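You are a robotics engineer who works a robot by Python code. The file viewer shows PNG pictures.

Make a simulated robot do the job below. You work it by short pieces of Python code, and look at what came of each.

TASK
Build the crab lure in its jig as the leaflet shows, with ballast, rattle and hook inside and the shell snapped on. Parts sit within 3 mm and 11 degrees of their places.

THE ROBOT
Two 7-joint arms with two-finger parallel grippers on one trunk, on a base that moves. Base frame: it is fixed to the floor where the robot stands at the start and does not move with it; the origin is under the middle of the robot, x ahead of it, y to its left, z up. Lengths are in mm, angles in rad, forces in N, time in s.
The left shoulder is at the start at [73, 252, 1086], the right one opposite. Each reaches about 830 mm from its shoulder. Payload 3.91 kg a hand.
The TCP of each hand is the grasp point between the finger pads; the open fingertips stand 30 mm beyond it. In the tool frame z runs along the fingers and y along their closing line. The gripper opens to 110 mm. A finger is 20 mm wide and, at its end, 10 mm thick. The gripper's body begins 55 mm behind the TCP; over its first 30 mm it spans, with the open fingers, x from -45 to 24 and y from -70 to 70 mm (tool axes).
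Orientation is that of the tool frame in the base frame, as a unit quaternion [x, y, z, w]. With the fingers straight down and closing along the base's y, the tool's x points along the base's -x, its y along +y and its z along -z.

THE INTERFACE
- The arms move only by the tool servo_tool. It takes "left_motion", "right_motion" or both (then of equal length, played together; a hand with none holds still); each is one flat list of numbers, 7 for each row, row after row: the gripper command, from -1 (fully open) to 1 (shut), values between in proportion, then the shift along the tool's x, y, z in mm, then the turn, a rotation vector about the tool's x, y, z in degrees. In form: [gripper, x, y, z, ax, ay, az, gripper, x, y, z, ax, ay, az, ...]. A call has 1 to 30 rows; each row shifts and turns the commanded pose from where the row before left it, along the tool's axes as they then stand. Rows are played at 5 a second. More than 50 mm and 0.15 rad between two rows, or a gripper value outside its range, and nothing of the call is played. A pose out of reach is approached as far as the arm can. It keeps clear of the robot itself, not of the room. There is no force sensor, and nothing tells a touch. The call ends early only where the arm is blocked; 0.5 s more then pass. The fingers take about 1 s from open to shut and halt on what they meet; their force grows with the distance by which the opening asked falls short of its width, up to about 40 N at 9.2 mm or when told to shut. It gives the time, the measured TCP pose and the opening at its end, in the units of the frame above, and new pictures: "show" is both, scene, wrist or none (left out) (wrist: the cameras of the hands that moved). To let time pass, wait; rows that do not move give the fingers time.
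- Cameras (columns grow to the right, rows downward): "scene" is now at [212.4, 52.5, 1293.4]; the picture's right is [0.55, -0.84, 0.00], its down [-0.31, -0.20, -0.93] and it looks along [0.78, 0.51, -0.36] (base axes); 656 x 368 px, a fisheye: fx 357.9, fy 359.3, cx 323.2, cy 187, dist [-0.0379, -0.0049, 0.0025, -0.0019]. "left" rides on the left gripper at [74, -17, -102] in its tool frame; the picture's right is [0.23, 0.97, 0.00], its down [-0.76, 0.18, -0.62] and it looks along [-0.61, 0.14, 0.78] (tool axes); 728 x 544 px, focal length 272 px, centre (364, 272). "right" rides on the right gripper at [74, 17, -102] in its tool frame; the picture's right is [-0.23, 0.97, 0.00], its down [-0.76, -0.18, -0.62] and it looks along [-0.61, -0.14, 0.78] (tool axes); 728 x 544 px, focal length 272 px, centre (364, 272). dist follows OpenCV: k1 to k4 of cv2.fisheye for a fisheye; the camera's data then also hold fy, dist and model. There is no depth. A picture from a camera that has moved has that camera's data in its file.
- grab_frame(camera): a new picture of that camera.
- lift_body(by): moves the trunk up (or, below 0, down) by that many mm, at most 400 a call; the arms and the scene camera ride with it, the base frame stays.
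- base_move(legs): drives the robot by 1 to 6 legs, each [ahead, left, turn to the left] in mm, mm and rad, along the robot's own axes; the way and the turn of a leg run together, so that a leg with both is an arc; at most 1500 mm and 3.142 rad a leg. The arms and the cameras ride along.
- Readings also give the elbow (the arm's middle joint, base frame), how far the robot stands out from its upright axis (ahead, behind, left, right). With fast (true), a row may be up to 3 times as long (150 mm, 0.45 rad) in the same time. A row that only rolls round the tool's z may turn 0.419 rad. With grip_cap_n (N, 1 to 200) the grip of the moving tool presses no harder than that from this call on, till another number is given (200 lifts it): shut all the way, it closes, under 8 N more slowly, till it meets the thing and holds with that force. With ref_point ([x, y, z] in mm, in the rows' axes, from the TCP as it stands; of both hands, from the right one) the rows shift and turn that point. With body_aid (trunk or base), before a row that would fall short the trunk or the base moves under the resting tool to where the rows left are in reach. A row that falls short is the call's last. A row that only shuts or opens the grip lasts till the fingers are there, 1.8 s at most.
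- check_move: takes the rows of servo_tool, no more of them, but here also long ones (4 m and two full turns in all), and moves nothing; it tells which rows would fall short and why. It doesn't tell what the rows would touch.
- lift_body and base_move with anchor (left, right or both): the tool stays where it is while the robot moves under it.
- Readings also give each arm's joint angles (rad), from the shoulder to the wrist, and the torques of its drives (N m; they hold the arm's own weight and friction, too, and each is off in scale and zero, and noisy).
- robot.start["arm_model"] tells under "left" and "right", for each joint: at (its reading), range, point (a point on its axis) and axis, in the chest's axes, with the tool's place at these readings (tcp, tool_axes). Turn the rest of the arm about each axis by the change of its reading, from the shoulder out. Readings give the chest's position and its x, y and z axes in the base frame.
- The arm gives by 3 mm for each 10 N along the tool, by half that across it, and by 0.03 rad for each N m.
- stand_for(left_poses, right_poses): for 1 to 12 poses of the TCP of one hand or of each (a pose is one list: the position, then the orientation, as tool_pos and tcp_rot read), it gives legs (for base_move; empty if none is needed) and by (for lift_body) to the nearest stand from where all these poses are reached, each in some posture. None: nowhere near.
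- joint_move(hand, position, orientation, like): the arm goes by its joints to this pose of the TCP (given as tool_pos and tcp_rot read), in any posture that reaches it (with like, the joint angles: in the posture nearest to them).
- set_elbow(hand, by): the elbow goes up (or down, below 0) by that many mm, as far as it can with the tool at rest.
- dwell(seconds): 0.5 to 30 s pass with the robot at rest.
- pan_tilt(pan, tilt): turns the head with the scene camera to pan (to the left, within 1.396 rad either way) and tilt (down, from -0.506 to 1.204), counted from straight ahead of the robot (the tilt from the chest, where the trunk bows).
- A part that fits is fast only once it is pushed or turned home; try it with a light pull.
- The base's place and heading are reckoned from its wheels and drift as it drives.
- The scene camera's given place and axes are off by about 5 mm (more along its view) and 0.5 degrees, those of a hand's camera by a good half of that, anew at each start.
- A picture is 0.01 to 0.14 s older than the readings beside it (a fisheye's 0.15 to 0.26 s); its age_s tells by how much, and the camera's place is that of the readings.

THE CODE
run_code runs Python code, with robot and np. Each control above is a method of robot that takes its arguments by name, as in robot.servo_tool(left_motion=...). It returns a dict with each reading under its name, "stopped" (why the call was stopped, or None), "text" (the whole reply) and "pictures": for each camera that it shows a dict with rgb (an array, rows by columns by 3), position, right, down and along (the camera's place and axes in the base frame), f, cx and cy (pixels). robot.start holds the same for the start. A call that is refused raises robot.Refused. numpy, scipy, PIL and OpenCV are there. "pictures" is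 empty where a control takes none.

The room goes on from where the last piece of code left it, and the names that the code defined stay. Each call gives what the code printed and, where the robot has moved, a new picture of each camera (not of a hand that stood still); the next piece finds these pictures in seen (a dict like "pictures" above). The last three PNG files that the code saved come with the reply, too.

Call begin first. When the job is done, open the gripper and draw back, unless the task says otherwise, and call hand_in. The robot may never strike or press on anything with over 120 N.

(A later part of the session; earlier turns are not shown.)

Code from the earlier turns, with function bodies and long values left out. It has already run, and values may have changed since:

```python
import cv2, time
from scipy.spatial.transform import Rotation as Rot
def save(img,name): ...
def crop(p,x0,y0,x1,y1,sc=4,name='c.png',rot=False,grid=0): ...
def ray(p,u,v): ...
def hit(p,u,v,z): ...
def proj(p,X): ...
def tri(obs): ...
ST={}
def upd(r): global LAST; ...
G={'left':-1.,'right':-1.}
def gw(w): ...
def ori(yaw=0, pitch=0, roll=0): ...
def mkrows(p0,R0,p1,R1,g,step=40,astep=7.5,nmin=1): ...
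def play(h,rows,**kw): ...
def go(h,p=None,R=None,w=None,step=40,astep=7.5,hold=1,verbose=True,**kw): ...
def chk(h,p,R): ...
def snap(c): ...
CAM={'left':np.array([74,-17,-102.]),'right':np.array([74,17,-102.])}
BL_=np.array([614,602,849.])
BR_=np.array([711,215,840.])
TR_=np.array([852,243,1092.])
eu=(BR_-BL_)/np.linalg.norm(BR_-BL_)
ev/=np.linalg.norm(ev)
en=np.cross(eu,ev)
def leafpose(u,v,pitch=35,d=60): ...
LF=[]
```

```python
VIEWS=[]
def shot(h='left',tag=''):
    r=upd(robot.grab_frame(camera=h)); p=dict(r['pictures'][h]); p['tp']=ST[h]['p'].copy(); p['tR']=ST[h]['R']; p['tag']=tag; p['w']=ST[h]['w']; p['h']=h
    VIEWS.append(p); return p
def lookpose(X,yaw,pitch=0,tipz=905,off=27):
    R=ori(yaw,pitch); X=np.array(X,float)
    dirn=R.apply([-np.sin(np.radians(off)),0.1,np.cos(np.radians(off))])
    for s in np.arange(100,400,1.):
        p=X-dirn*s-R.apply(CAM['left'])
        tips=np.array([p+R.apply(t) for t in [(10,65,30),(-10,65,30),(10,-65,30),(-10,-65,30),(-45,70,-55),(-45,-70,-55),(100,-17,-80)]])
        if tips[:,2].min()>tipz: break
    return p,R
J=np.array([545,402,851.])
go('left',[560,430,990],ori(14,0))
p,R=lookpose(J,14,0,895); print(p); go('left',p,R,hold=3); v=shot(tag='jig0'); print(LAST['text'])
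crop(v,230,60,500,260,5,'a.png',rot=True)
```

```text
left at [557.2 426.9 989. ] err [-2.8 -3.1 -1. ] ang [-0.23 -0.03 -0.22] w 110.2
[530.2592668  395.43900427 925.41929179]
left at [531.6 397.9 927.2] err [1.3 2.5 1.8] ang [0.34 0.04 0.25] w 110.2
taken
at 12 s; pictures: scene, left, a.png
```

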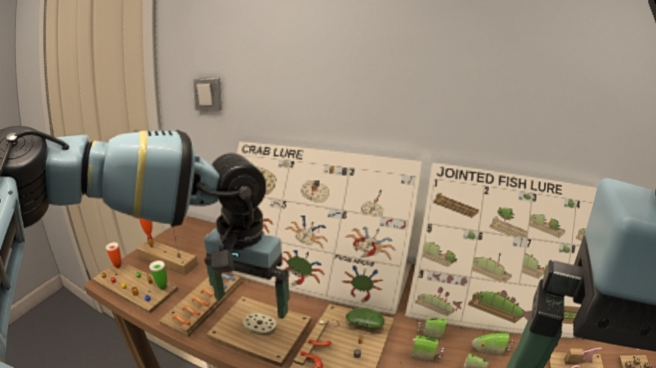

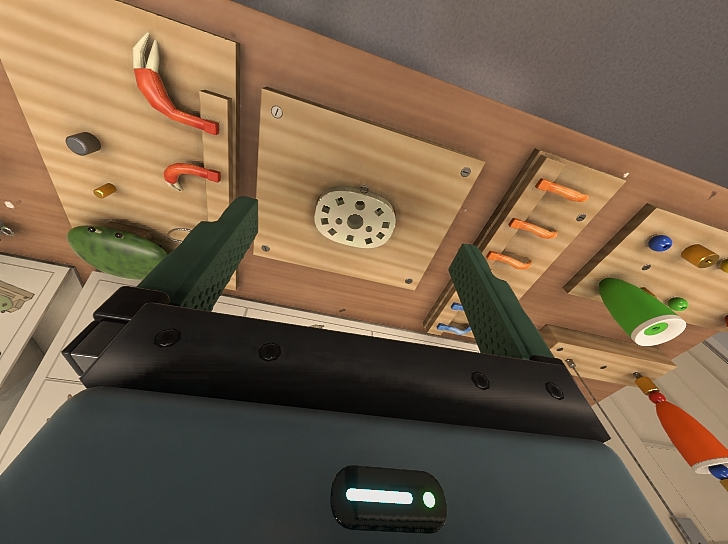

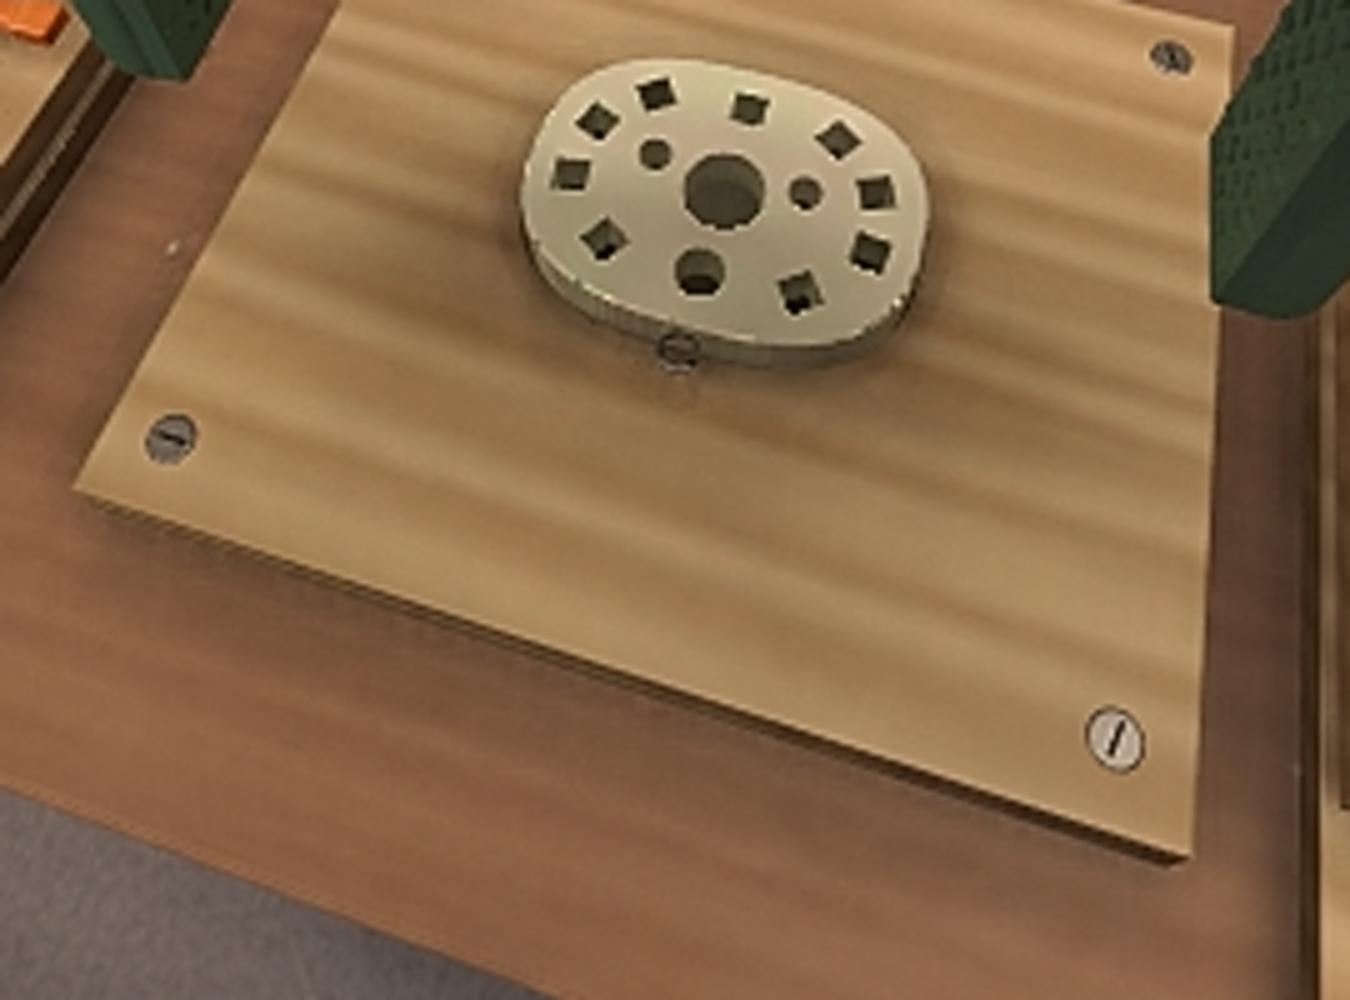

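```python
def yaw_of(R):
    x=R.apply([-1,0,0]); return np.degrees(np.arctan2(x[1],x[0]))
YAW={'left':14.}
def goy(p,yaw,pitch=0,roll=0,w=None,hold=3,h='left',step=40,verbose=True,**kw):
    # go with continuous (unwrapped) yaw
    if w is not None: G[h]=gw(w)
    p=np.array(p,float); p0=ST[h]['p'];R0=ST[h]['R']; y0=YAW[h]
    n=int(np.ceil(abs(yaw-y0)/100.)) if abs(yaw-y0)>100 else 1
    rows=[];pa,Ra=p0,R0
    for i in range(1,n+1):
        pb=p0+(p-p0)*i/n; Rb=ori(y0+(yaw-y0)*i/n,pitch,roll)
        rows+=mkrows(pa,Ra,pb,Rb,G[h],step,8.);pa,Ra=pb,Rb
    r=play(h,rows+[[G[h],0,0,0,0,0,0]]*hold,**kw); YAW[h]=yaw
    if verbose: print(h,'at',ST[h]['p'],'err',np.round(ST[h]['p']-p,1),'ang',np.round(np.degrees((ST[h]['R']*Ra.inv()).as_rotvec()),2),'w',ST[h]['w'],'q7',ST[h]['q'][6])
    return r
print(ST['left']['q'], LAST.get('left joints allow a turn about the tool\'s z of'))
for yaw in (60,104,150):
    p,R=lookpose(J,yaw,0,890); goy(p,yaw,hold=4); v=shot(tag=f'jig{yaw}')
print(LAST['text'])
```

```text
[-0.394, 2.189, 0.756, 1.634, -1.227, 1.299, -2.41] None
left at [541.3 389.1 918. ] err [ 1.  -0.4 -2.1] ang [-0.16  0.04 -0.1 ] w 110.2 q7 -1.618
left at [549.4 389.5 920.4] err [-0.9 -0.3  0.3] ang [-0.25  0.05  0.06] w 110.2 q7 -0.895
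left at [557.  398.4 918.6] err [-0.5  1.1 -1.5] ang [ 0.17  0.19 -0.02] w 110.2 q7 -0.162
taken
at 19 s; pictures: scene, left
```

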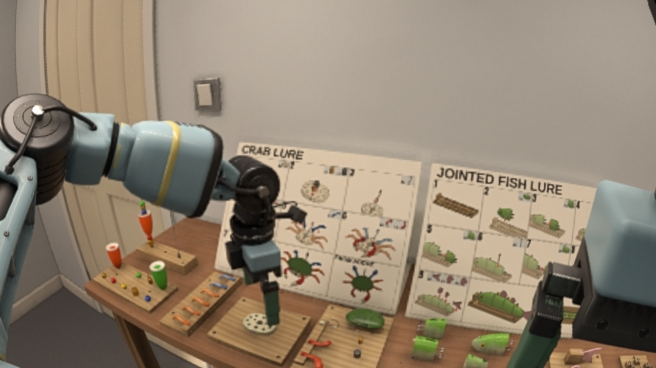

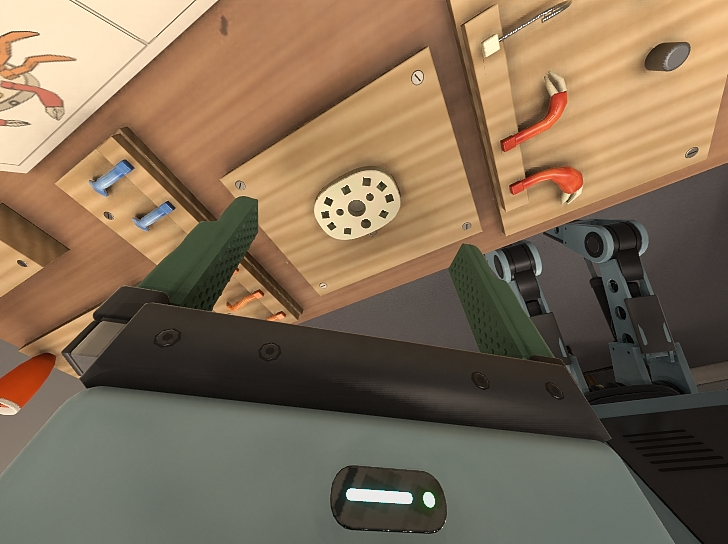

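```python
for yaw in (194,240,284):
    p,R=lookpose(J,yaw,0,890); goy(p,yaw,hold=4); v=shot(tag=f'jig{yaw}')
p,R=lookpose(J,284,-22,890); goy(p,284,-22,hold=4); v=shot(tag='jig284t')
p,R=lookpose(J,104,-22,890); goy(p+[0,0,30],104,0,hold=0); goy(p,104,-22,hold=4); v=shot(tag='jig104t')
p,R=lookpose(J,14,-22,890); goy(p,14,-22,hold=4); v=shot(tag='jig14t')
ims=[]
for v in VIEWS:
    u=proj(v,J)[0]; x0=int(u[0]-60);y0=int(u[1]-50)
    ims.append(cv2.resize(v['rgb'][y0:y0+100,x0:x0+120],None,fx=3,fy=3,interpolation=cv2.INTER_CUBIC))
while len(ims)%4: ims.append(ims[0]*0)
save(np.vstack([np.hstack(ims[i:i+4]) for i in range(0,len(ims),4)]),'a.png')
for v in VIEWS:
    R=v['tR']; print(v['tag'],R.inv().apply(v['position']-v['tp']).round(2),R.inv().apply(v['along']).round(4),R.inv().apply(v['right']).round(4),v['f'],v['age_s'])
```

```text
left at [557.  405.2 921.3] err [-0.2 -2.1  1.2] ang [ 0.34  0.04 -0.11] w 110.2 q7 0.56
left at [550.3 416.2 921.7] err [0.6 1.7 1.6] ang [ 0.07 -0.35  0.1 ] w 110.2 q7 1.351
left at [539.7 412.4 918.4] err [ 0.  -1.8 -1.7] ang [-0.34  0.12 -0.03] w 110.2 q7 2.128
left at [546.  388.7 920.3] err [ 0.1  0.4 -1.7] ang [0.   0.08 0.08] w 110.2 q7 2.426
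left at [543.5 417.4 951.2] err [-0.6  1.7 -0.8] ang [-0.07 -0.09 -0.19] w 110.2 q7 -0.901
left at [544.7 415.3 923.3] err [ 0.6 -0.4  1.3] ang [0.04 0.2  0.19] w 110.2 q7 -1.117
left at [559.4 402.6 922.4] err [ 0.7 -0.3  0.4] ang [-0.06 -0.29 -0.06] w 110.2 q7 -2.656
jig0 [  73.49  -14.44 -102.64] [-0.6063  0.1391  0.7831] [0.2249 0.9744 0.001 ] 272.2 0.116
jig60 [  72.63  -16.24 -103.99] [-0.6082  0.1413  0.781 ] [2.275e-01 9.738e-01 9.000e-04] 272.2 0.141
jig104 [  73.2   -17.55 -101.44] [-0.6074  0.141   0.7818] [2.267e-01 9.739e-01 5.000e-04] 272.2 0.133
jig150 [  74.6   -17.12 -103.11] [-0.6058  0.14    0.7831] [2.259e-01 9.741e-01 7.000e-04] 272.2 0.124
jig194 [  75.7   -18.99 -102.13] [-0.6046  0.1403  0.7841] [ 2.254e-01  9.743e-01 -5.000e-04] 272.2 0.116
jig240 [  74.54  -17.68 -101.87] [-0.6086  0.1422  0.7805] [ 2.270e-01  9.739e-01 -4.000e-04] 272.2 0.14
jig284 [  74.29  -16.99 -102.43] [-0.6086  0.1415  0.7807] [ 2.256e-01  9.743e-01 -8.000e-04] 272.2 0.132
jig284t [  75.78  -18.06 -103.62] [-0.6079  0.1415  0.7813] [ 2.264e-01  9.740e-01 -2.000e-04] 272.2 0.126
jig104t [  73.11  -17.09 -102.48] [-0.6072  0.1384  0.7824] [0.2245 0.9745 0.0018] 272.2 0.132
jig14t [  74.52  -16.12 -101.49] [-0.6068  0.1406  0.7823] [0.2291 0.9734 0.0028] 272.2 0.119
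at 36 s; pictures: scene, left, a.png
```

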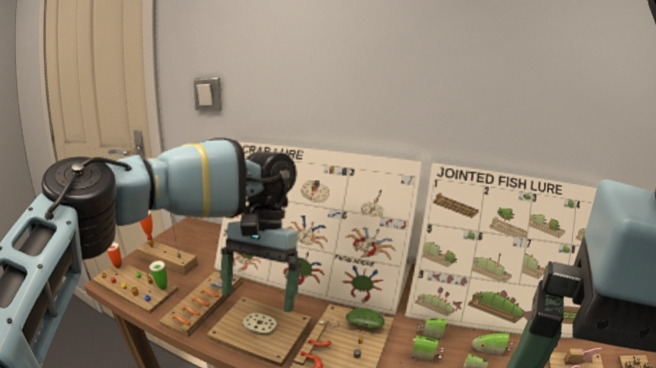

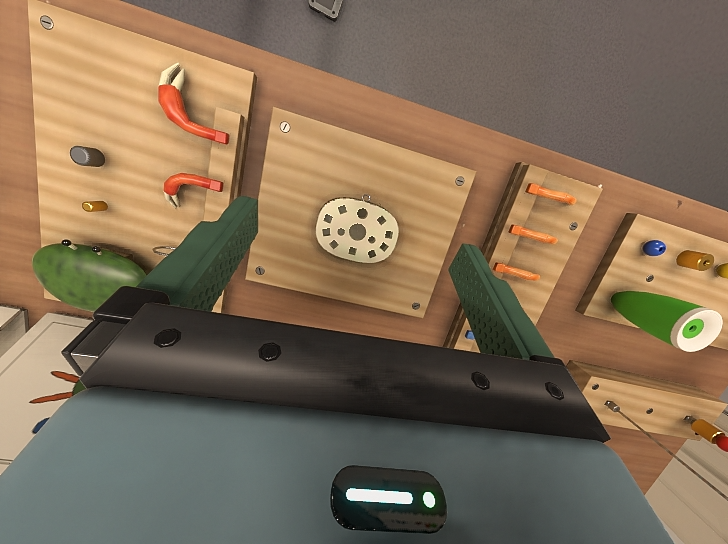

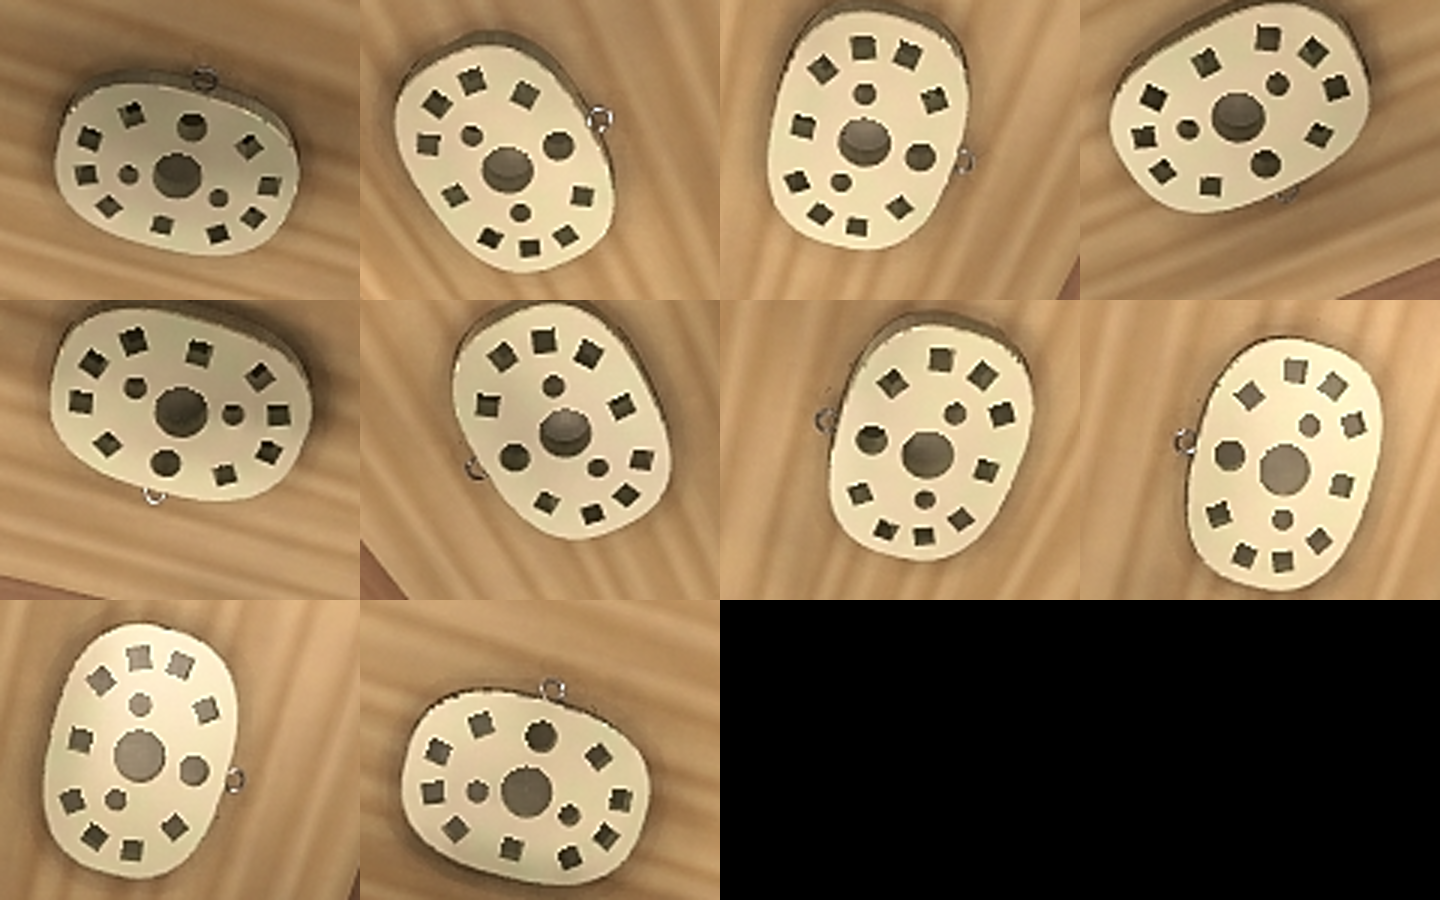

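```python
from scipy import ndimage as ndi
from scipy.optimize import least_squares
BY=14.
def ortho(v,c,z,half=45,res=0.1,yaw=None,hw=None):
    # top view: image up = bench +x, image left = bench +y
    yaw=BY if yaw is None else yaw
    hw=half if hw is None else hw
    a=np.radians(yaw); ex=np.array([np.cos(a),np.sin(a),0]); ey=np.array([-np.sin(a),np.cos(a),0])
    n=int(round(2*half/res)); m=int(round(2*hw/res))
    r,cc=np.mgrid[0:n,0:m]
    X=np.array([c[0],c[1],z])+(half-(r+.5)*res)[...,None]*ex+(hw-(cc+.5)*res)[...,None]*ey
    uv=proj(v,X.reshape(-1,3)).reshape(n,m,2).astype(np.float32)
    return cv2.remap(v['rgb'],uv[...,0],uv[...,1],cv2.INTER_CUBIC),X
def holes(v,c=J,z=851):
    im,X=ortho(v,c,z,45,0.15)
    g=im.astype(float)[...,1]*.6+im[...,2]*.4
    bg=cv2.morphologyEx(g,cv2.MORPH_CLOSE,cv2.getStructuringElement(cv2.MORPH_ELLIPSE,(111,111)))
    plate=ndi.median_filter(g[::4,::4],size=5)
    m=g<0.78*bg
    lab,n=ndi.label(m); out=[]
    for i in range(1,n+1):
        mm=lab==i; A=mm.sum()*0.15**2
        if 12<A<160:
            ring=ndi.binary_dilation(mm,iterations=14)&~ndi.binary_dilation(mm,iterations=6)
            hi=np.median(g[ring]); 
            if np.percentile(g[ring],10)<0.7*hi: continue
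            # local threshold: midway between plate and local inside value
            inner=ndi.binary_erosion(mm,iterations=5)
            if not inner.any(): continue
            idx=ndi.distance_transform_edt(~inner,return_distances=False,return_indices=True)
            lo=g[idx[0],idx[1]]
            reg=ndi.binary_dilation(mm,iterations=6)
            w=((g<(hi+lo)/2)&reg)|inner
            out.append((X[w].mean(0),w.sum()*0.15**2))
    return out
H=[holes(v) for v in VIEWS]
print([len(h) for h in H])
a=np.radians(BY);RB=Rot.from_euler('z',BY,degrees=True)
for h in H[-1:]:
    c=max(h,key=lambda t:t[1])[0]
    for X,A in h: print(RB.inv().apply(X-c).round(2),round(A,1))
print([max(h,key=lambda t:t[1])[0].round(1).tolist() for h in H])
save(ortho(VIEWS[-1],J,851,90,0.15)[0],'a.png')
```

```text
[8, 13, 14, 11, 10, 12, 14, 15, 13, 7]
[0. 0. 0.] 25.0
[-0.67 14.33  0.  ] 24.6
[ -2.11 -14.08   0.  ] 24.9
[-7.49 21.89  0.  ] 24.3
[-16.93  23.31   0.  ] 24.7
[-25.85  15.68   0.  ] 24.2
[-27.32 -12.74   0.  ] 24.9
[[561.1, 383.4, 851.0], [554.4, 404.3, 851.0], [554.2, 404.0, 851.0], [531.0, 402.7, 851.0], [529.3, 409.9, 851.0], [526.1, 409.5, 851.0], [550.3, 403.6, 851.0], [566.8, 379.9, 851.0], [553.9, 407.4, 851.0], [568.9, 405.2, 851.0]]
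at 36 s; pictures: a.png
```

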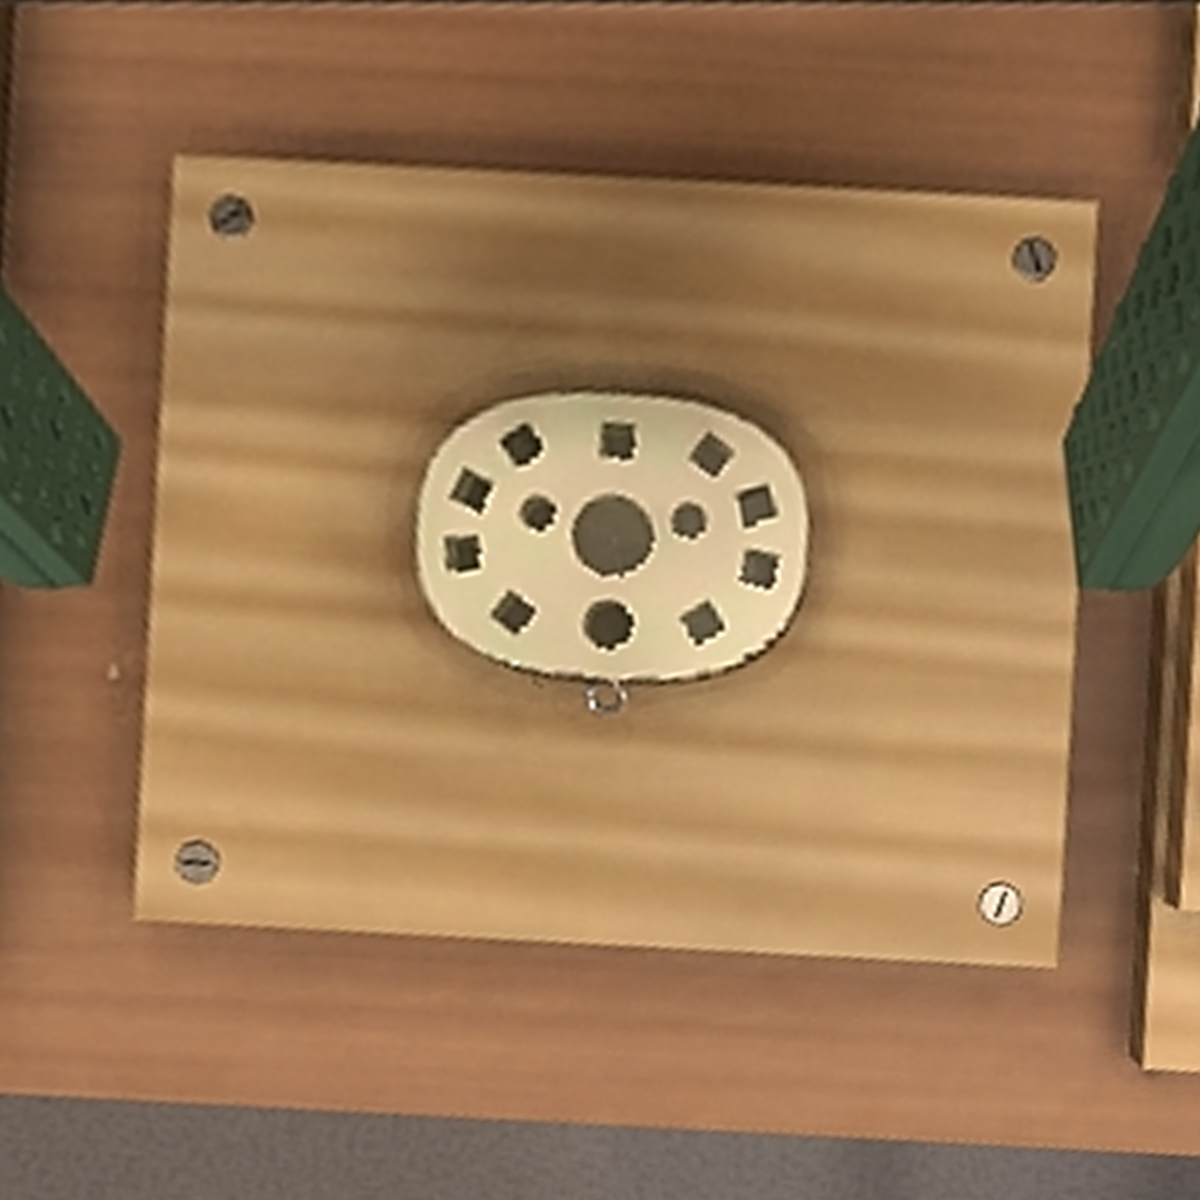

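```python
def px2w(c,z,half,res,u,v_,yaw=14):
    a=np.radians(yaw); ex=np.array([np.cos(a),np.sin(a),0]); ey=np.array([-np.sin(a),np.cos(a),0])
    return np.array([c[0],c[1],z])+(half-(v_+.5)*res)*ex+(half-(u+.5)*res)*ey
HP={'ballast':(613,535,6.1),'rattle':(609,624,3.8),'hook':(618,440,2.9),'padL':(521,443,2.9),'padR':(712,454,2.9),'legL2':(471,490,2.9),'legR2':(756,505,2.9),'legL1':(462,553,2.9),'legR1':(759,568,2.9),'clawL':(513,612,2.9),'clawR':(702,622,2.9),'pinL':(538,512,2.7),'pinR':(689,520,2.7)}
H0={k:px2w(J,851,90,.15,u,w) for k,(u,w,r) in HP.items()}; HR={k:t[2] for k,t in HP.items()}
def find_holes(v,H0,z,keys=None,search=10):
    keys=keys or list(H0)
    c=H0['ballast']; res=0.15; half=48
    im,X=ortho(v,c,z,half,res); g=im.astype(np.float32)[...,1]*.5+im[...,2].astype(np.float32)*.5
    D=lambda P:np.linalg.norm(X[...,:2]-P[:2],axis=2)
    T=np.zeros(g.shape,np.float32)
    for k in keys:
        d=D(H0[k]); a=d<HR[k]*.8; b=(d>HR[k]*1.0+1.0)&(d<HR[k]+1.8); T+=b/b.sum()-a/a.sum()
    s=int(search/res); cc=cv2.matchTemplate(g,T[s:-s,s:-s].astype(np.float32),cv2.TM_CCORR); iy,ix=np.unravel_index(cc.argmax(),cc.shape)
    sh=X[iy,ix]-X[s,s]; out={}
    for k in keys:
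        P=H0[k]+sh
        for it in range(3):
            d=D(P); ring=(d>HR[k]+1.0)&(d<HR[k]+1.8); hi=np.median(g[ring]); inner=d<HR[k]-1.0
            sub=np.where(d<HR[k]+3); y0,y1,x0,x1=sub[0].min(),sub[0].max(),sub[1].min(),sub[1].max()
            idx=ndi.distance_transform_edt(~inner[y0:y1,x0:x1],return_distances=False,return_indices=True)
            gs=g[y0:y1,x0:x1]; lo=ndi.gaussian_filter(gs,1.5)[idx[0],idx[1]]
            w=((gs<(hi+lo)/2)&(d[y0:y1,x0:x1]<HR[k]+1.1))|inner[y0:y1,x0:x1]
            P=X[y0:y1,x0:x1][w].mean(0)
        out[k]=(proj(v,P)[0],w.sum()*res**2,P)
    return out
FH=[find_holes(v,H0,851) for v in VIEWS]
for k in H0:
    X,e=tri([(v,*f[k][0]) for v,f in zip(VIEWS,FH)]); print(k,X.round(2),np.round([f[k][1] for f in FH],0))
print(e)
ims=[]
for v in VIEWS: ims.append(ortho(v,J,841,90,0.5)[0])
while len(ims)%4: ims.append(ims[0]*0)
save(np.vstack([np.hstack(ims[i:i+4]) for i in range(0,len(ims),4)]),'a.png')
```

```text
ballast [553.02 404.36 849.26] [116. 116. 115. 115. 116. 117. 114. 117. 117. 116.]
rattle [539.78 401.84 849.23] [39. 40. 40. 40. 40. 40. 40. 41. 41. 41.]
hook [567.22 407.02 849.34] [24. 25. 25. 26. 25. 25. 26. 26. 26. 25.]
padL [563.11 420.97 849.3 ] [24. 24. 24. 24. 26. 26. 25. 26. 26. 25.]
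padR [568.48 392.61 849.43] [25. 25. 25. 25. 25. 25. 25. 25. 27. 25.]
legL2 [554.65 426.69 849.32] [24. 25. 25. 25. 25. 25. 25. 27. 26. 25.]
legR2 [562.71 384.17 849.41] [25. 26. 25. 25. 25. 25. 24. 25. 27. 26.]
legL1 [544.99 425.87 849.29] [25. 25. 24. 25. 26. 26. 25. 26. 25. 25.]
legR1 [553.47 381.41 849.32] [25. 26. 26. 25. 25. 24. 24. 26. 27. 26.]
clawL [538.02 416.21 849.31] [25. 25. 25. 24. 25. 25. 26. 26. 25. 24.]
clawR [543.41 387.86 849.3 ] [26. 26. 25. 25. 24. 25. 25. 26. 27. 25.]
pinL [553.69 416.24 849.33] [20. 20. 19. 19. 20. 20. 20. 21. 21. 20.]
pinR [558.01 393.54 849.38] [19. 20. 20. 20. 20. 19. 20. 21. 22. 21.]
[[0.3, 1.1], [2.0, -1.6], [1.5, 0.0], [1.2, 1.0], [3.0, 1.4], [2.2, -0.3], [3.8, -0.3], [3.9, -3.8], [3.0, -3.8], [3.1, -1.6]]
at 36 s; pictures: a.png
```

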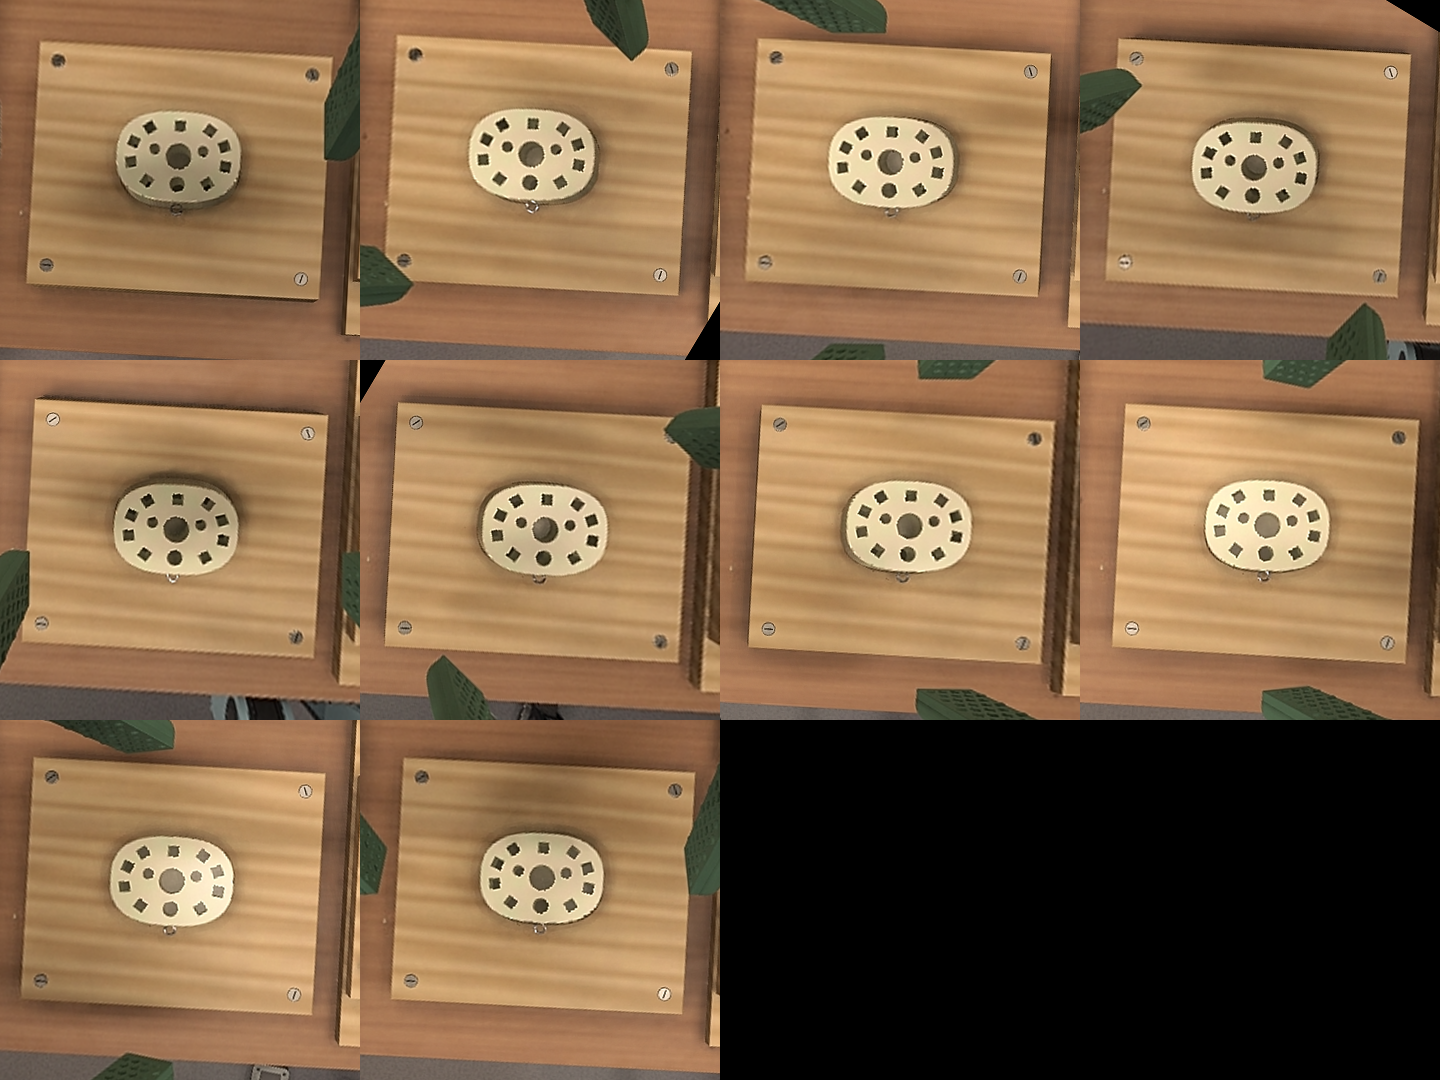

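```python
def find_screw(v,P,r=3.4,search=7):
    res=0.15; im,X=ortho(v,P,P[2],search+8,res); im=im.astype(np.float32)
    s=(im[...,0]-im[...,2])/(im.sum(2)+30)*3
    n=int((r+2)/res); yy,xx=np.mgrid[-n:n+1,-n:n+1]; d=np.hypot(xx,yy)*res
    a=d<r;b=(d>=r)&(d<r+2); T=(b/b.sum()-a/a.sum()).astype(np.float32)
    cc=cv2.filter2D(s,-1,T); m=int(8/res); cc2=cc[m:-m,m:-m]; iy,ix=np.unravel_index(cc2.argmax(),cc2.shape); iy+=m;ix+=m
    Pc=X[iy,ix]; d=np.linalg.norm(X-Pc,axis=2); ring=(d>r+1)&(d<r+2.5)
    ok=s[ring].std()<0.06 and cc[iy,ix]>0.1
    hi=np.median(s[ring]); lo=np.median(s[d<r-1]); w=np.clip((hi-s)/(hi-lo)*2-0.5,0,1)*(d<r+1.2); w[d<r-1]=1
    Pc=(X*w[...,None]).sum((0,1))/w.sum()
    return proj(v,Pc)[0],ok,Pc
SC0={k:px2w(J,841,90,.5,u,w) for k,(u,w) in dict(sBL=(58,60),sBR=(313,74),sFL=(46,265),sFR=(301,278)).items()}
OBS=[]
for i,v in enumerate(VIEWS):
    o={k:FH[i][k][0] for k in H0}
    for k,P in SC0.items():
        uv,ok,Pc=find_screw(v,P)
        if ok:o[k]=uv
    OBS.append(o); print(v['tag'],[k for k in SC0 if k in o])
PT={k:tri([(v,*o[k]) for v,o in zip(VIEWS,OBS) if k in o])[0] for k in list(H0)+list(SC0)}
def camR(v): return Rot.from_matrix(np.stack([v['right'],v['down'],v['along']],1))
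Rc_nom=Rot.concatenate([v['tR'].inv()*camR(v) for v in VIEWS]).mean()
def mkcam(v,pos,Rc,f=None):
    M=Rc.as_matrix(); d=dict(v); d.update(position=np.array(pos),right=M[:,0],down=M[:,1],along=M[:,2])
    if f: d['f']=f
    return d
def BA(views,obs,PT,useT=1,useC=1,fitf=False):
    keys=list(PT); nv=len(views)
    def unpack(x):
        return x[:3],Rc_nom*Rot.from_rotvec(x[3:6]),x[6:9],x[9:9+6*nv].reshape(nv,6),x[9+6*nv:].reshape(-1,3)
    def res(x,full=False):
        t,Rc,intr,D,Pt=unpack(x); r=[];cams=[];eT=[];eC=[];ep=[]
        for i,v in enumerate(views):
            Rt=Rot.from_rotvec(D[i,3:])*v['tR']; pt=v['tp']+D[i,:3]
            c=mkcam(v,pt+Rt.apply(t),Rt*Rc,272.2+intr[0]); c['cx']=364+intr[1]; c['cy']=272+intr[2]; c['tp_est']=pt;c['tR_est']=Rt; cams.append(c)
            ks=[k for k in keys if k in obs[i]]
            e=proj(c,[Pt[keys.index(k)] for k in ks])-np.array([obs[i][k] for k in ks]); ep.append(e); r.append(e.ravel()/0.15)
            r.append(D[i,:3]/0.8*useT); r.append(D[i,3:]/0.002*useT); eT.append(np.r_[D[i,:3],np.degrees(D[i,3:])])
            dp=pt+Rt.apply(CAM['left'])-v['position']; dr=(Rt*Rc_nom*camR(v).inv()).as_rotvec()
            r.append(dp/0.8*useC); r.append(dr/0.002*useC); eC.append(np.r_[dp,np.degrees(dr)])
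        r.append((t-CAM['left'])/3); r.append(x[3:6]/0.006); r.append(intr/(3 if fitf else 0.01))
        if full: return cams,np.array(eT),np.array(eC),ep
        return np.concatenate(r)
    x0=np.r_[CAM['left'],0,0,0,0,0,0,np.zeros(6*nv),np.array([PT[k] for k in keys]).ravel()]
    s=least_squares(res,x0,loss='soft_l1',f_scale=2,x_scale='jac')
    t,Rc,intr,D,Pt=unpack(s.x); cams,eT,eC,ep=res(s.x,True)
    cov=np.linalg.pinv(s.jac.T@s.jac)
    print('t',t.round(2),'+-',np.sqrt(np.diag(cov))[:3].round(2),'rot',np.degrees(s.x[3:6]).round(3),'intr',intr.round(2),np.sqrt(np.diag(cov))[6:9].round(2),'px rms',np.sqrt(np.mean(np.concatenate(ep)**2)).round(3))
    return t,Rc,intr,dict(zip(keys,Pt)),cams,eT,eC
np.set_printoptions(suppress=True,linewidth=160)
t,Rc,intr,PT1,cams,eT,eC=BA(VIEWS,OBS,PT,fitf=True)
t,Rc,intr,PT1,cams,eT,eC=BA(VIEWS,OBS,PT)
print(eT.round(2));print(eC.round(2))
for k in PT1: print(k,PT1[k].round(2))
```

```text
jig0 ['sBR', 'sFL', 'sFR']
jig60 ['sBR', 'sFR']
jig104 ['sBL', 'sBR', 'sFL', 'sFR']
jig150 ['sBL', 'sBR', 'sFL', 'sFR']
jig194 ['sBL', 'sBR', 'sFL', 'sFR']
jig240 ['sBL', 'sFL', 'sFR']
jig284 ['sBL', 'sBR', 'sFL', 'sFR']
jig284t ['sBL', 'sBR', 'sFL', 'sFR']
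jig104t ['sBL', 'sBR', 'sFL', 'sFR']
jig14t ['sBL', 'sBR', 'sFL', 'sFR']
t [  77.33  -16.42 -100.11] +- [1.58 0.52 2.82] rot [ 0.069 -0.036 -0.139] intr [-2.26 -0.82 -1.42] [1.16 0.27 0.75] px rms 0.096
t [  77.46  -16.   -100.  ] +- [1.59 0.49 2.84] rot [-0.17  -0.008 -0.089] intr [-0. -0. -0.] [0.01 0.01 0.01] px rms 0.102
[[ 0.42  0.89  0.83 -0.07 -0.02 -0.12]
 [-0.24  0.49  0.72  0.01  0.03  0.03]
 [ 0.37  0.49 -0.73  0.01 -0.06 -0.17]
 [ 0.28  0.02  1.03  0.03 -0.04 -0.04]
 [ 0.78  1.13 -0.21 -0.06 -0.05  0.04]
 [-0.52  0.03 -0.75 -0.12  0.05  0.17]
 [ 0.5   0.52  0.62 -0.05 -0.13  0.13]
 [-0.9   0.52  1.07  0.07 -0.    0.12]
 [-0.01  0.31  0.21 -0.03 -0.08 -0.14]
 [-0.38  0.63  0.02 -0.01  0.   -0.01]]
[[ 0.44 -1.45  0.19 -0.   -0.09 -0.03]
 [-0.19 -1.1  -1.26 -0.07  0.07 -0.04]
 [-0.28 -0.53 -0.14 -0.01 -0.07 -0.2 ]
 [-0.39  0.12 -0.04  0.05  0.06 -0.02]
 [-0.51 -1.04 -0.33 -0.09  0.14  0.09]
 [-0.32 -0.49 -0.8   0.02  0.07  0.13]
 [ 0.18  0.24  0.06  0.03  0.    0.17]
 [ 0.33 -0.43 -1.07  0.12  0.07  0.13]
 [-0.08 -0.68  0.15 -0.04  0.03 -0.07]
 [ 0.5  -0.05  0.31  0.05  0.02 -0.21]]
ballast [552.87 403.85 841.94]
rattle [539.23 401.2  841.96]
hook [567.51 406.65 841.97]
padL [563.23 421.03 841.95]
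padR [568.86 391.77 842.03]
legL2 [554.49 426.91 842.02]
legR2 [562.92 383.03 842.04]
legL1 [544.53 426.03 842.02]
legR1 [553.39 380.16 841.99]
clawL [537.37 416.03 842.06]
clawR [543.   386.78 842.01]
pinL [553.53 416.12 842.01]
pinR [558.05 392.7  842.03]
sBL [588.85 477.65 833.83]
sBR [613.74 348.7  833.44]
sFL [485.66 457.55 834.55]
sFR [510.64 329.05 834.03]
at 36 s; pictures: none, as the robot has not moved
```

```python
CMD={h:[ST[h]['p'].copy(),ST[h]['R']] for h in ST}
LOG=[]
def play(h,rows,**kw):
    r=None
    for i in range(0,len(rows),30):
        rr=rows[i:i+30]
        r=upd(robot.servo_tool(**{h+'_motion':[float(x) for row in rr for x in row]},**kw))
        p,R=CMD[h]
        for row in rr:
            p=p+R.apply(row[1:4]); R=R*Rot.from_rotvec(np.radians(row[4:7]))
        CMD[h]=[p,R]; LOG.append((h,p.copy(),R,ST[h]['p'].copy(),ST[h]['R']))
        if r['stopped']: print('STOPPED',r['stopped']); break
    return r
def goy(p,yaw,pitch=0,roll=0,w=None,hold=3,h='left',step=40,verbose=True,**kw):
    if w is not None: G[h]=gw(w)
    p=np.array(p,float); p0,R0=CMD[h]; y0=YAW[h]
    n=int(np.ceil(abs(yaw-y0)/100.)) if abs(yaw-y0)>100 else 1
    rows=[];pa,Ra=p0,R0
    for i in range(1,n+1):
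        pb=p0+(p-p0)*i/n; Rb=ori(y0+(yaw-y0)*i/n,pitch,roll)
        rows+=mkrows(pa,Ra,pb,Rb,G[h],step,8.);pa,Ra=pb,Rb
    r=play(h,rows+[[G[h],0,0,0,0,0,0]]*hold,**kw); YAW[h]=yaw
    if verbose: print(h,'at',ST[h]['p'],'err',np.round(ST[h]['p']-p,1),'ang',np.round(np.degrees((ST[h]['R']*Ra.inv()).as_rotvec()),2),'w',ST[h]['w'],'q7',ST[h]['q'][6])
    return r
def shot(h='left',tag=''):
    r=upd(robot.grab_frame(camera=h)); p=dict(r['pictures'][h]); p['tp']=ST[h]['p'].copy(); p['tR']=ST[h]['R']; p['tag']=tag; p['w']=ST[h]['w']; p['h']=h
    p['cp'],p['cR']=CMD[h][0].copy(),CMD[h][1]
    VIEWS.append(p); return p
BY=10.9; RB=Rot.from_euler('z',BY,degrees=True); O=np.array([552.9,403.9,0])
def B(x,y,z): return O+RB.apply([x,y,z])
def toB(P): return RB.inv().apply(np.array(P)-O)
for (x,y,z,yaw,pitch) in [(-10,0,1020,11,-15),(30,-140,925,11,-15),(-30,-130,925,11,-15),(20,-90,925,11,0),(30,100,925,11,-15),(-30,100,925,11,-15),(0,90,920,101,0),(-30,90,920,101,0),(30,130,920,101,-20),(0,-60,920,101,0)]:
    goy(B(x,y,z),yaw,pitch,hold=4); shot(tag=f's{x},{y},{z},{yaw},{pitch}')
```

```text
left at [ 539.7  401.  1014.8] err [-3.4 -1.  -5.2] ang [ 0.26 -0.08 -0.27] w 110.2 q7 -2.583
left at [603.4 283.2 933.4] err [-5.4 11.1  8.4] ang [ 0.26 -0.08 -0.27] w 110.2 q7 -2.445
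left at [540.9 281.2 931.6] err [-7.1 10.6  6.6] ang [ 0.25  0.03 -0.27] w 110.2 q7 -2.276
left at [583.2 329.9 929.1] err [-6.4 10.6  4.1] ang [ 0.    0.   -0.09] w 110.2 q7 -2.347
left at [559.6 518.7 931.3] err [-3.8 10.9  6.3] ang [ 0.27 -0.2  -0.27] w 110.2 q7 -2.965
left at [500.7 509.6 929.5] err [-3.8 13.2  4.5] ang [ 0.27 -0.2  -0.27] w 110.2 q7 -2.787
left at [528.9 503.2 929. ] err [-7.  10.9  9. ] ang [ 0.15  0.18 -0.04] w 110.2 q7 -1.143
left at [497.9 498.3 926.3] err [-8.5 11.7  6.3] ang [ 0.22  0.27 -0.04] w 110.2 q7 -1.084
left at [551.  549.9 926.8] err [-6.8 12.7  6.8] ang [ 0.23 -0.24 -0.32] w 110.2 q7 -1.555
left at [556.5 356.6 926.4] err [-7.7 11.6  6.4] ang [ 0.18 -0.15  0.03] w 110.2 q7 -0.792
at 54 s; pictures: scene, left
```

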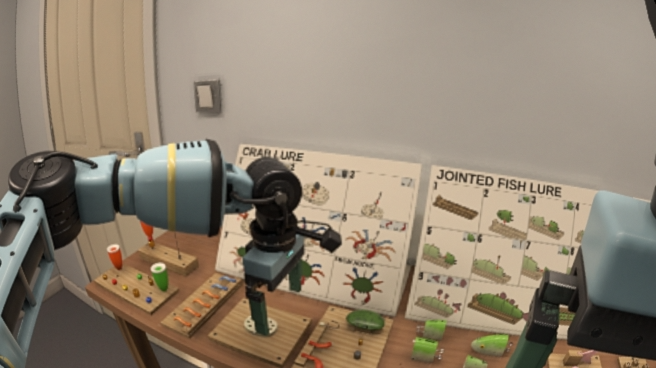

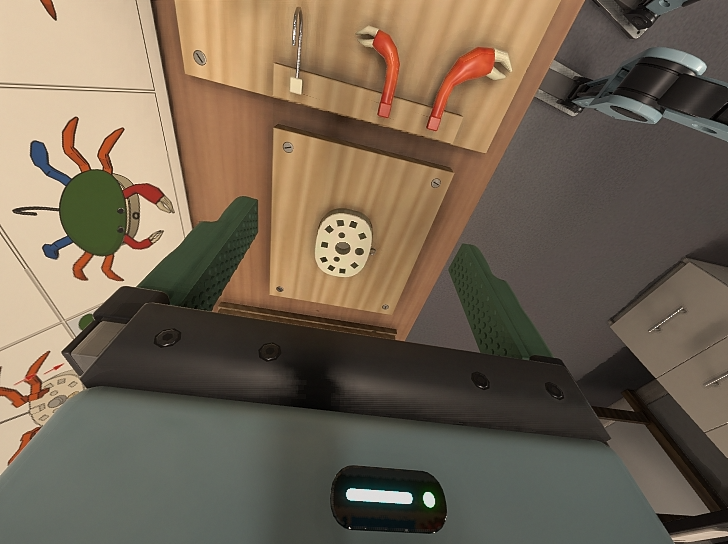

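```python
r=upd(robot.dwell(seconds=0.5)); print(r['text']); print(r.keys())
CMD['left']=[ST['left']['p'].copy(),ST['left']['R']]
r=goy(ST['left']['p']+[0,0,20],101); print(r['text'])
ims=[v['rgb'] for v in VIEWS[10:16]]
save(np.vstack([np.hstack(ims[i:i+2]) for i in range(0,6,2)]),'a.png')
```

```text
t: 54.1
left_tool_pos: [556.6, 356.6, 926.4]
left_tcp_rot: [0.772, -0.636, -0.001, -0.001]
left_gripper_width: 110.2
left_joint angles: [-0.667, 2.227, 1.107, 1.569, -1.346, 1.412, -0.794]
left_joint torques: [16.89, 2.68, 8.69, -0.25, 0.18, -0.07, -0.13]
left_elbow: [284.5, 499.7, 1158.5]
right_tool_pos: [343.9, -41.6, 1150.7]
right_tcp_rot: [0.0, 1.0, 0.001, 0.001]
right_gripper_width: 110.1
right_joint angles: [2.569, 0.333, -1.258, 1.885, -0.988, 1.836, -1.438]
right_joint torques: [9.47, 1.02, 4.77, -4.52, 0.09, 0.12, 0.0]
right_elbow: [358.3, -333.5, 1242.6]
trunk travel left (down, up): [-354.0, 160.0]
robot x, y, heading: [-1.4, 1.7, 0.001]
stands out: [627.0, 305.0, 576.0, 398.0]
chest position: [55.5, 0.1, 1099.7]
chest axes: [[0.8617, 0.0, -0.5075], [0.0, 1.0, 0.0], [0.5075, 0.0, 0.8617]]
head pan, tilt: [0.578, 0.374]
dict_keys(['stopped', 'text', 't', 'left_tool_pos', 'left_tcp_rot', 'left_gripper_width', 'left_joint angles', 'left_joint torques', 'left_elbow', 'right_tool_pos', 'right_tcp_rot', 'right_gripper_width', 'right_joint angles', 'right_joint torques', 'right_elbow', 'trunk travel left (down, up)', 'robot x, y, heading', 'stands out', 'chest position', 'chest axes', 'head pan, tilt', 'pictures'])
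left at [555.1 355.7 947.5] err [-1.5 -0.9  1.1] ang [0.16 0.02 0.03] w 110.2 q7 -0.792
t: 54.9
left_tool_pos: [555.1, 355.7, 947.5]
left_tcp_rot: [0.772, -0.636, -0.001, -0.001]
left_gripper_width: 110.2
left_joint angles: [-0.663, 2.222, 1.154, 1.566, -1.346, 1.464, -0.792]
left_joint torques: [16.87, 3.67, 8.75, -0.23, 0.16, -0.16, -0.08]
left_elbow: [284.0, 498.9, 1165.3]
right_tool_pos: [344.0, -41.7, 1150.7]
right_tcp_rot: [0.0, 1.0, 0.001, 0.001]
right_gripper_width: 110.1
right_joint angles: [2.564, 0.335, -1.262, 1.89, -0.991, 1.833, -1.438]
right_joint torques: [9.85, 0.85, 4.86, -4.55, 0.08, 0.11, 0.0]
right_elbow: [358.2, -332.7, 1245.3]
left joints allow a turn about the tool's z of: [2.094, -3.84]
trunk travel left (down, up): [-354.0, 160.0]
robot x, y, heading: [-1.4, 1.7, 0.001]
stands out: [626.0, 305.0, 576.0, 399.0]
chest position: [54.8, 0.8, 1101.8]
chest axes: [[0.863, 0.0, -0.5052], [0.0, 1.0, 0.0], [0.5052, 0.0, 0.863]]
head pan, tilt: [0.578, 0.374]
at 55 s; pictures: scene, left, a.png
```

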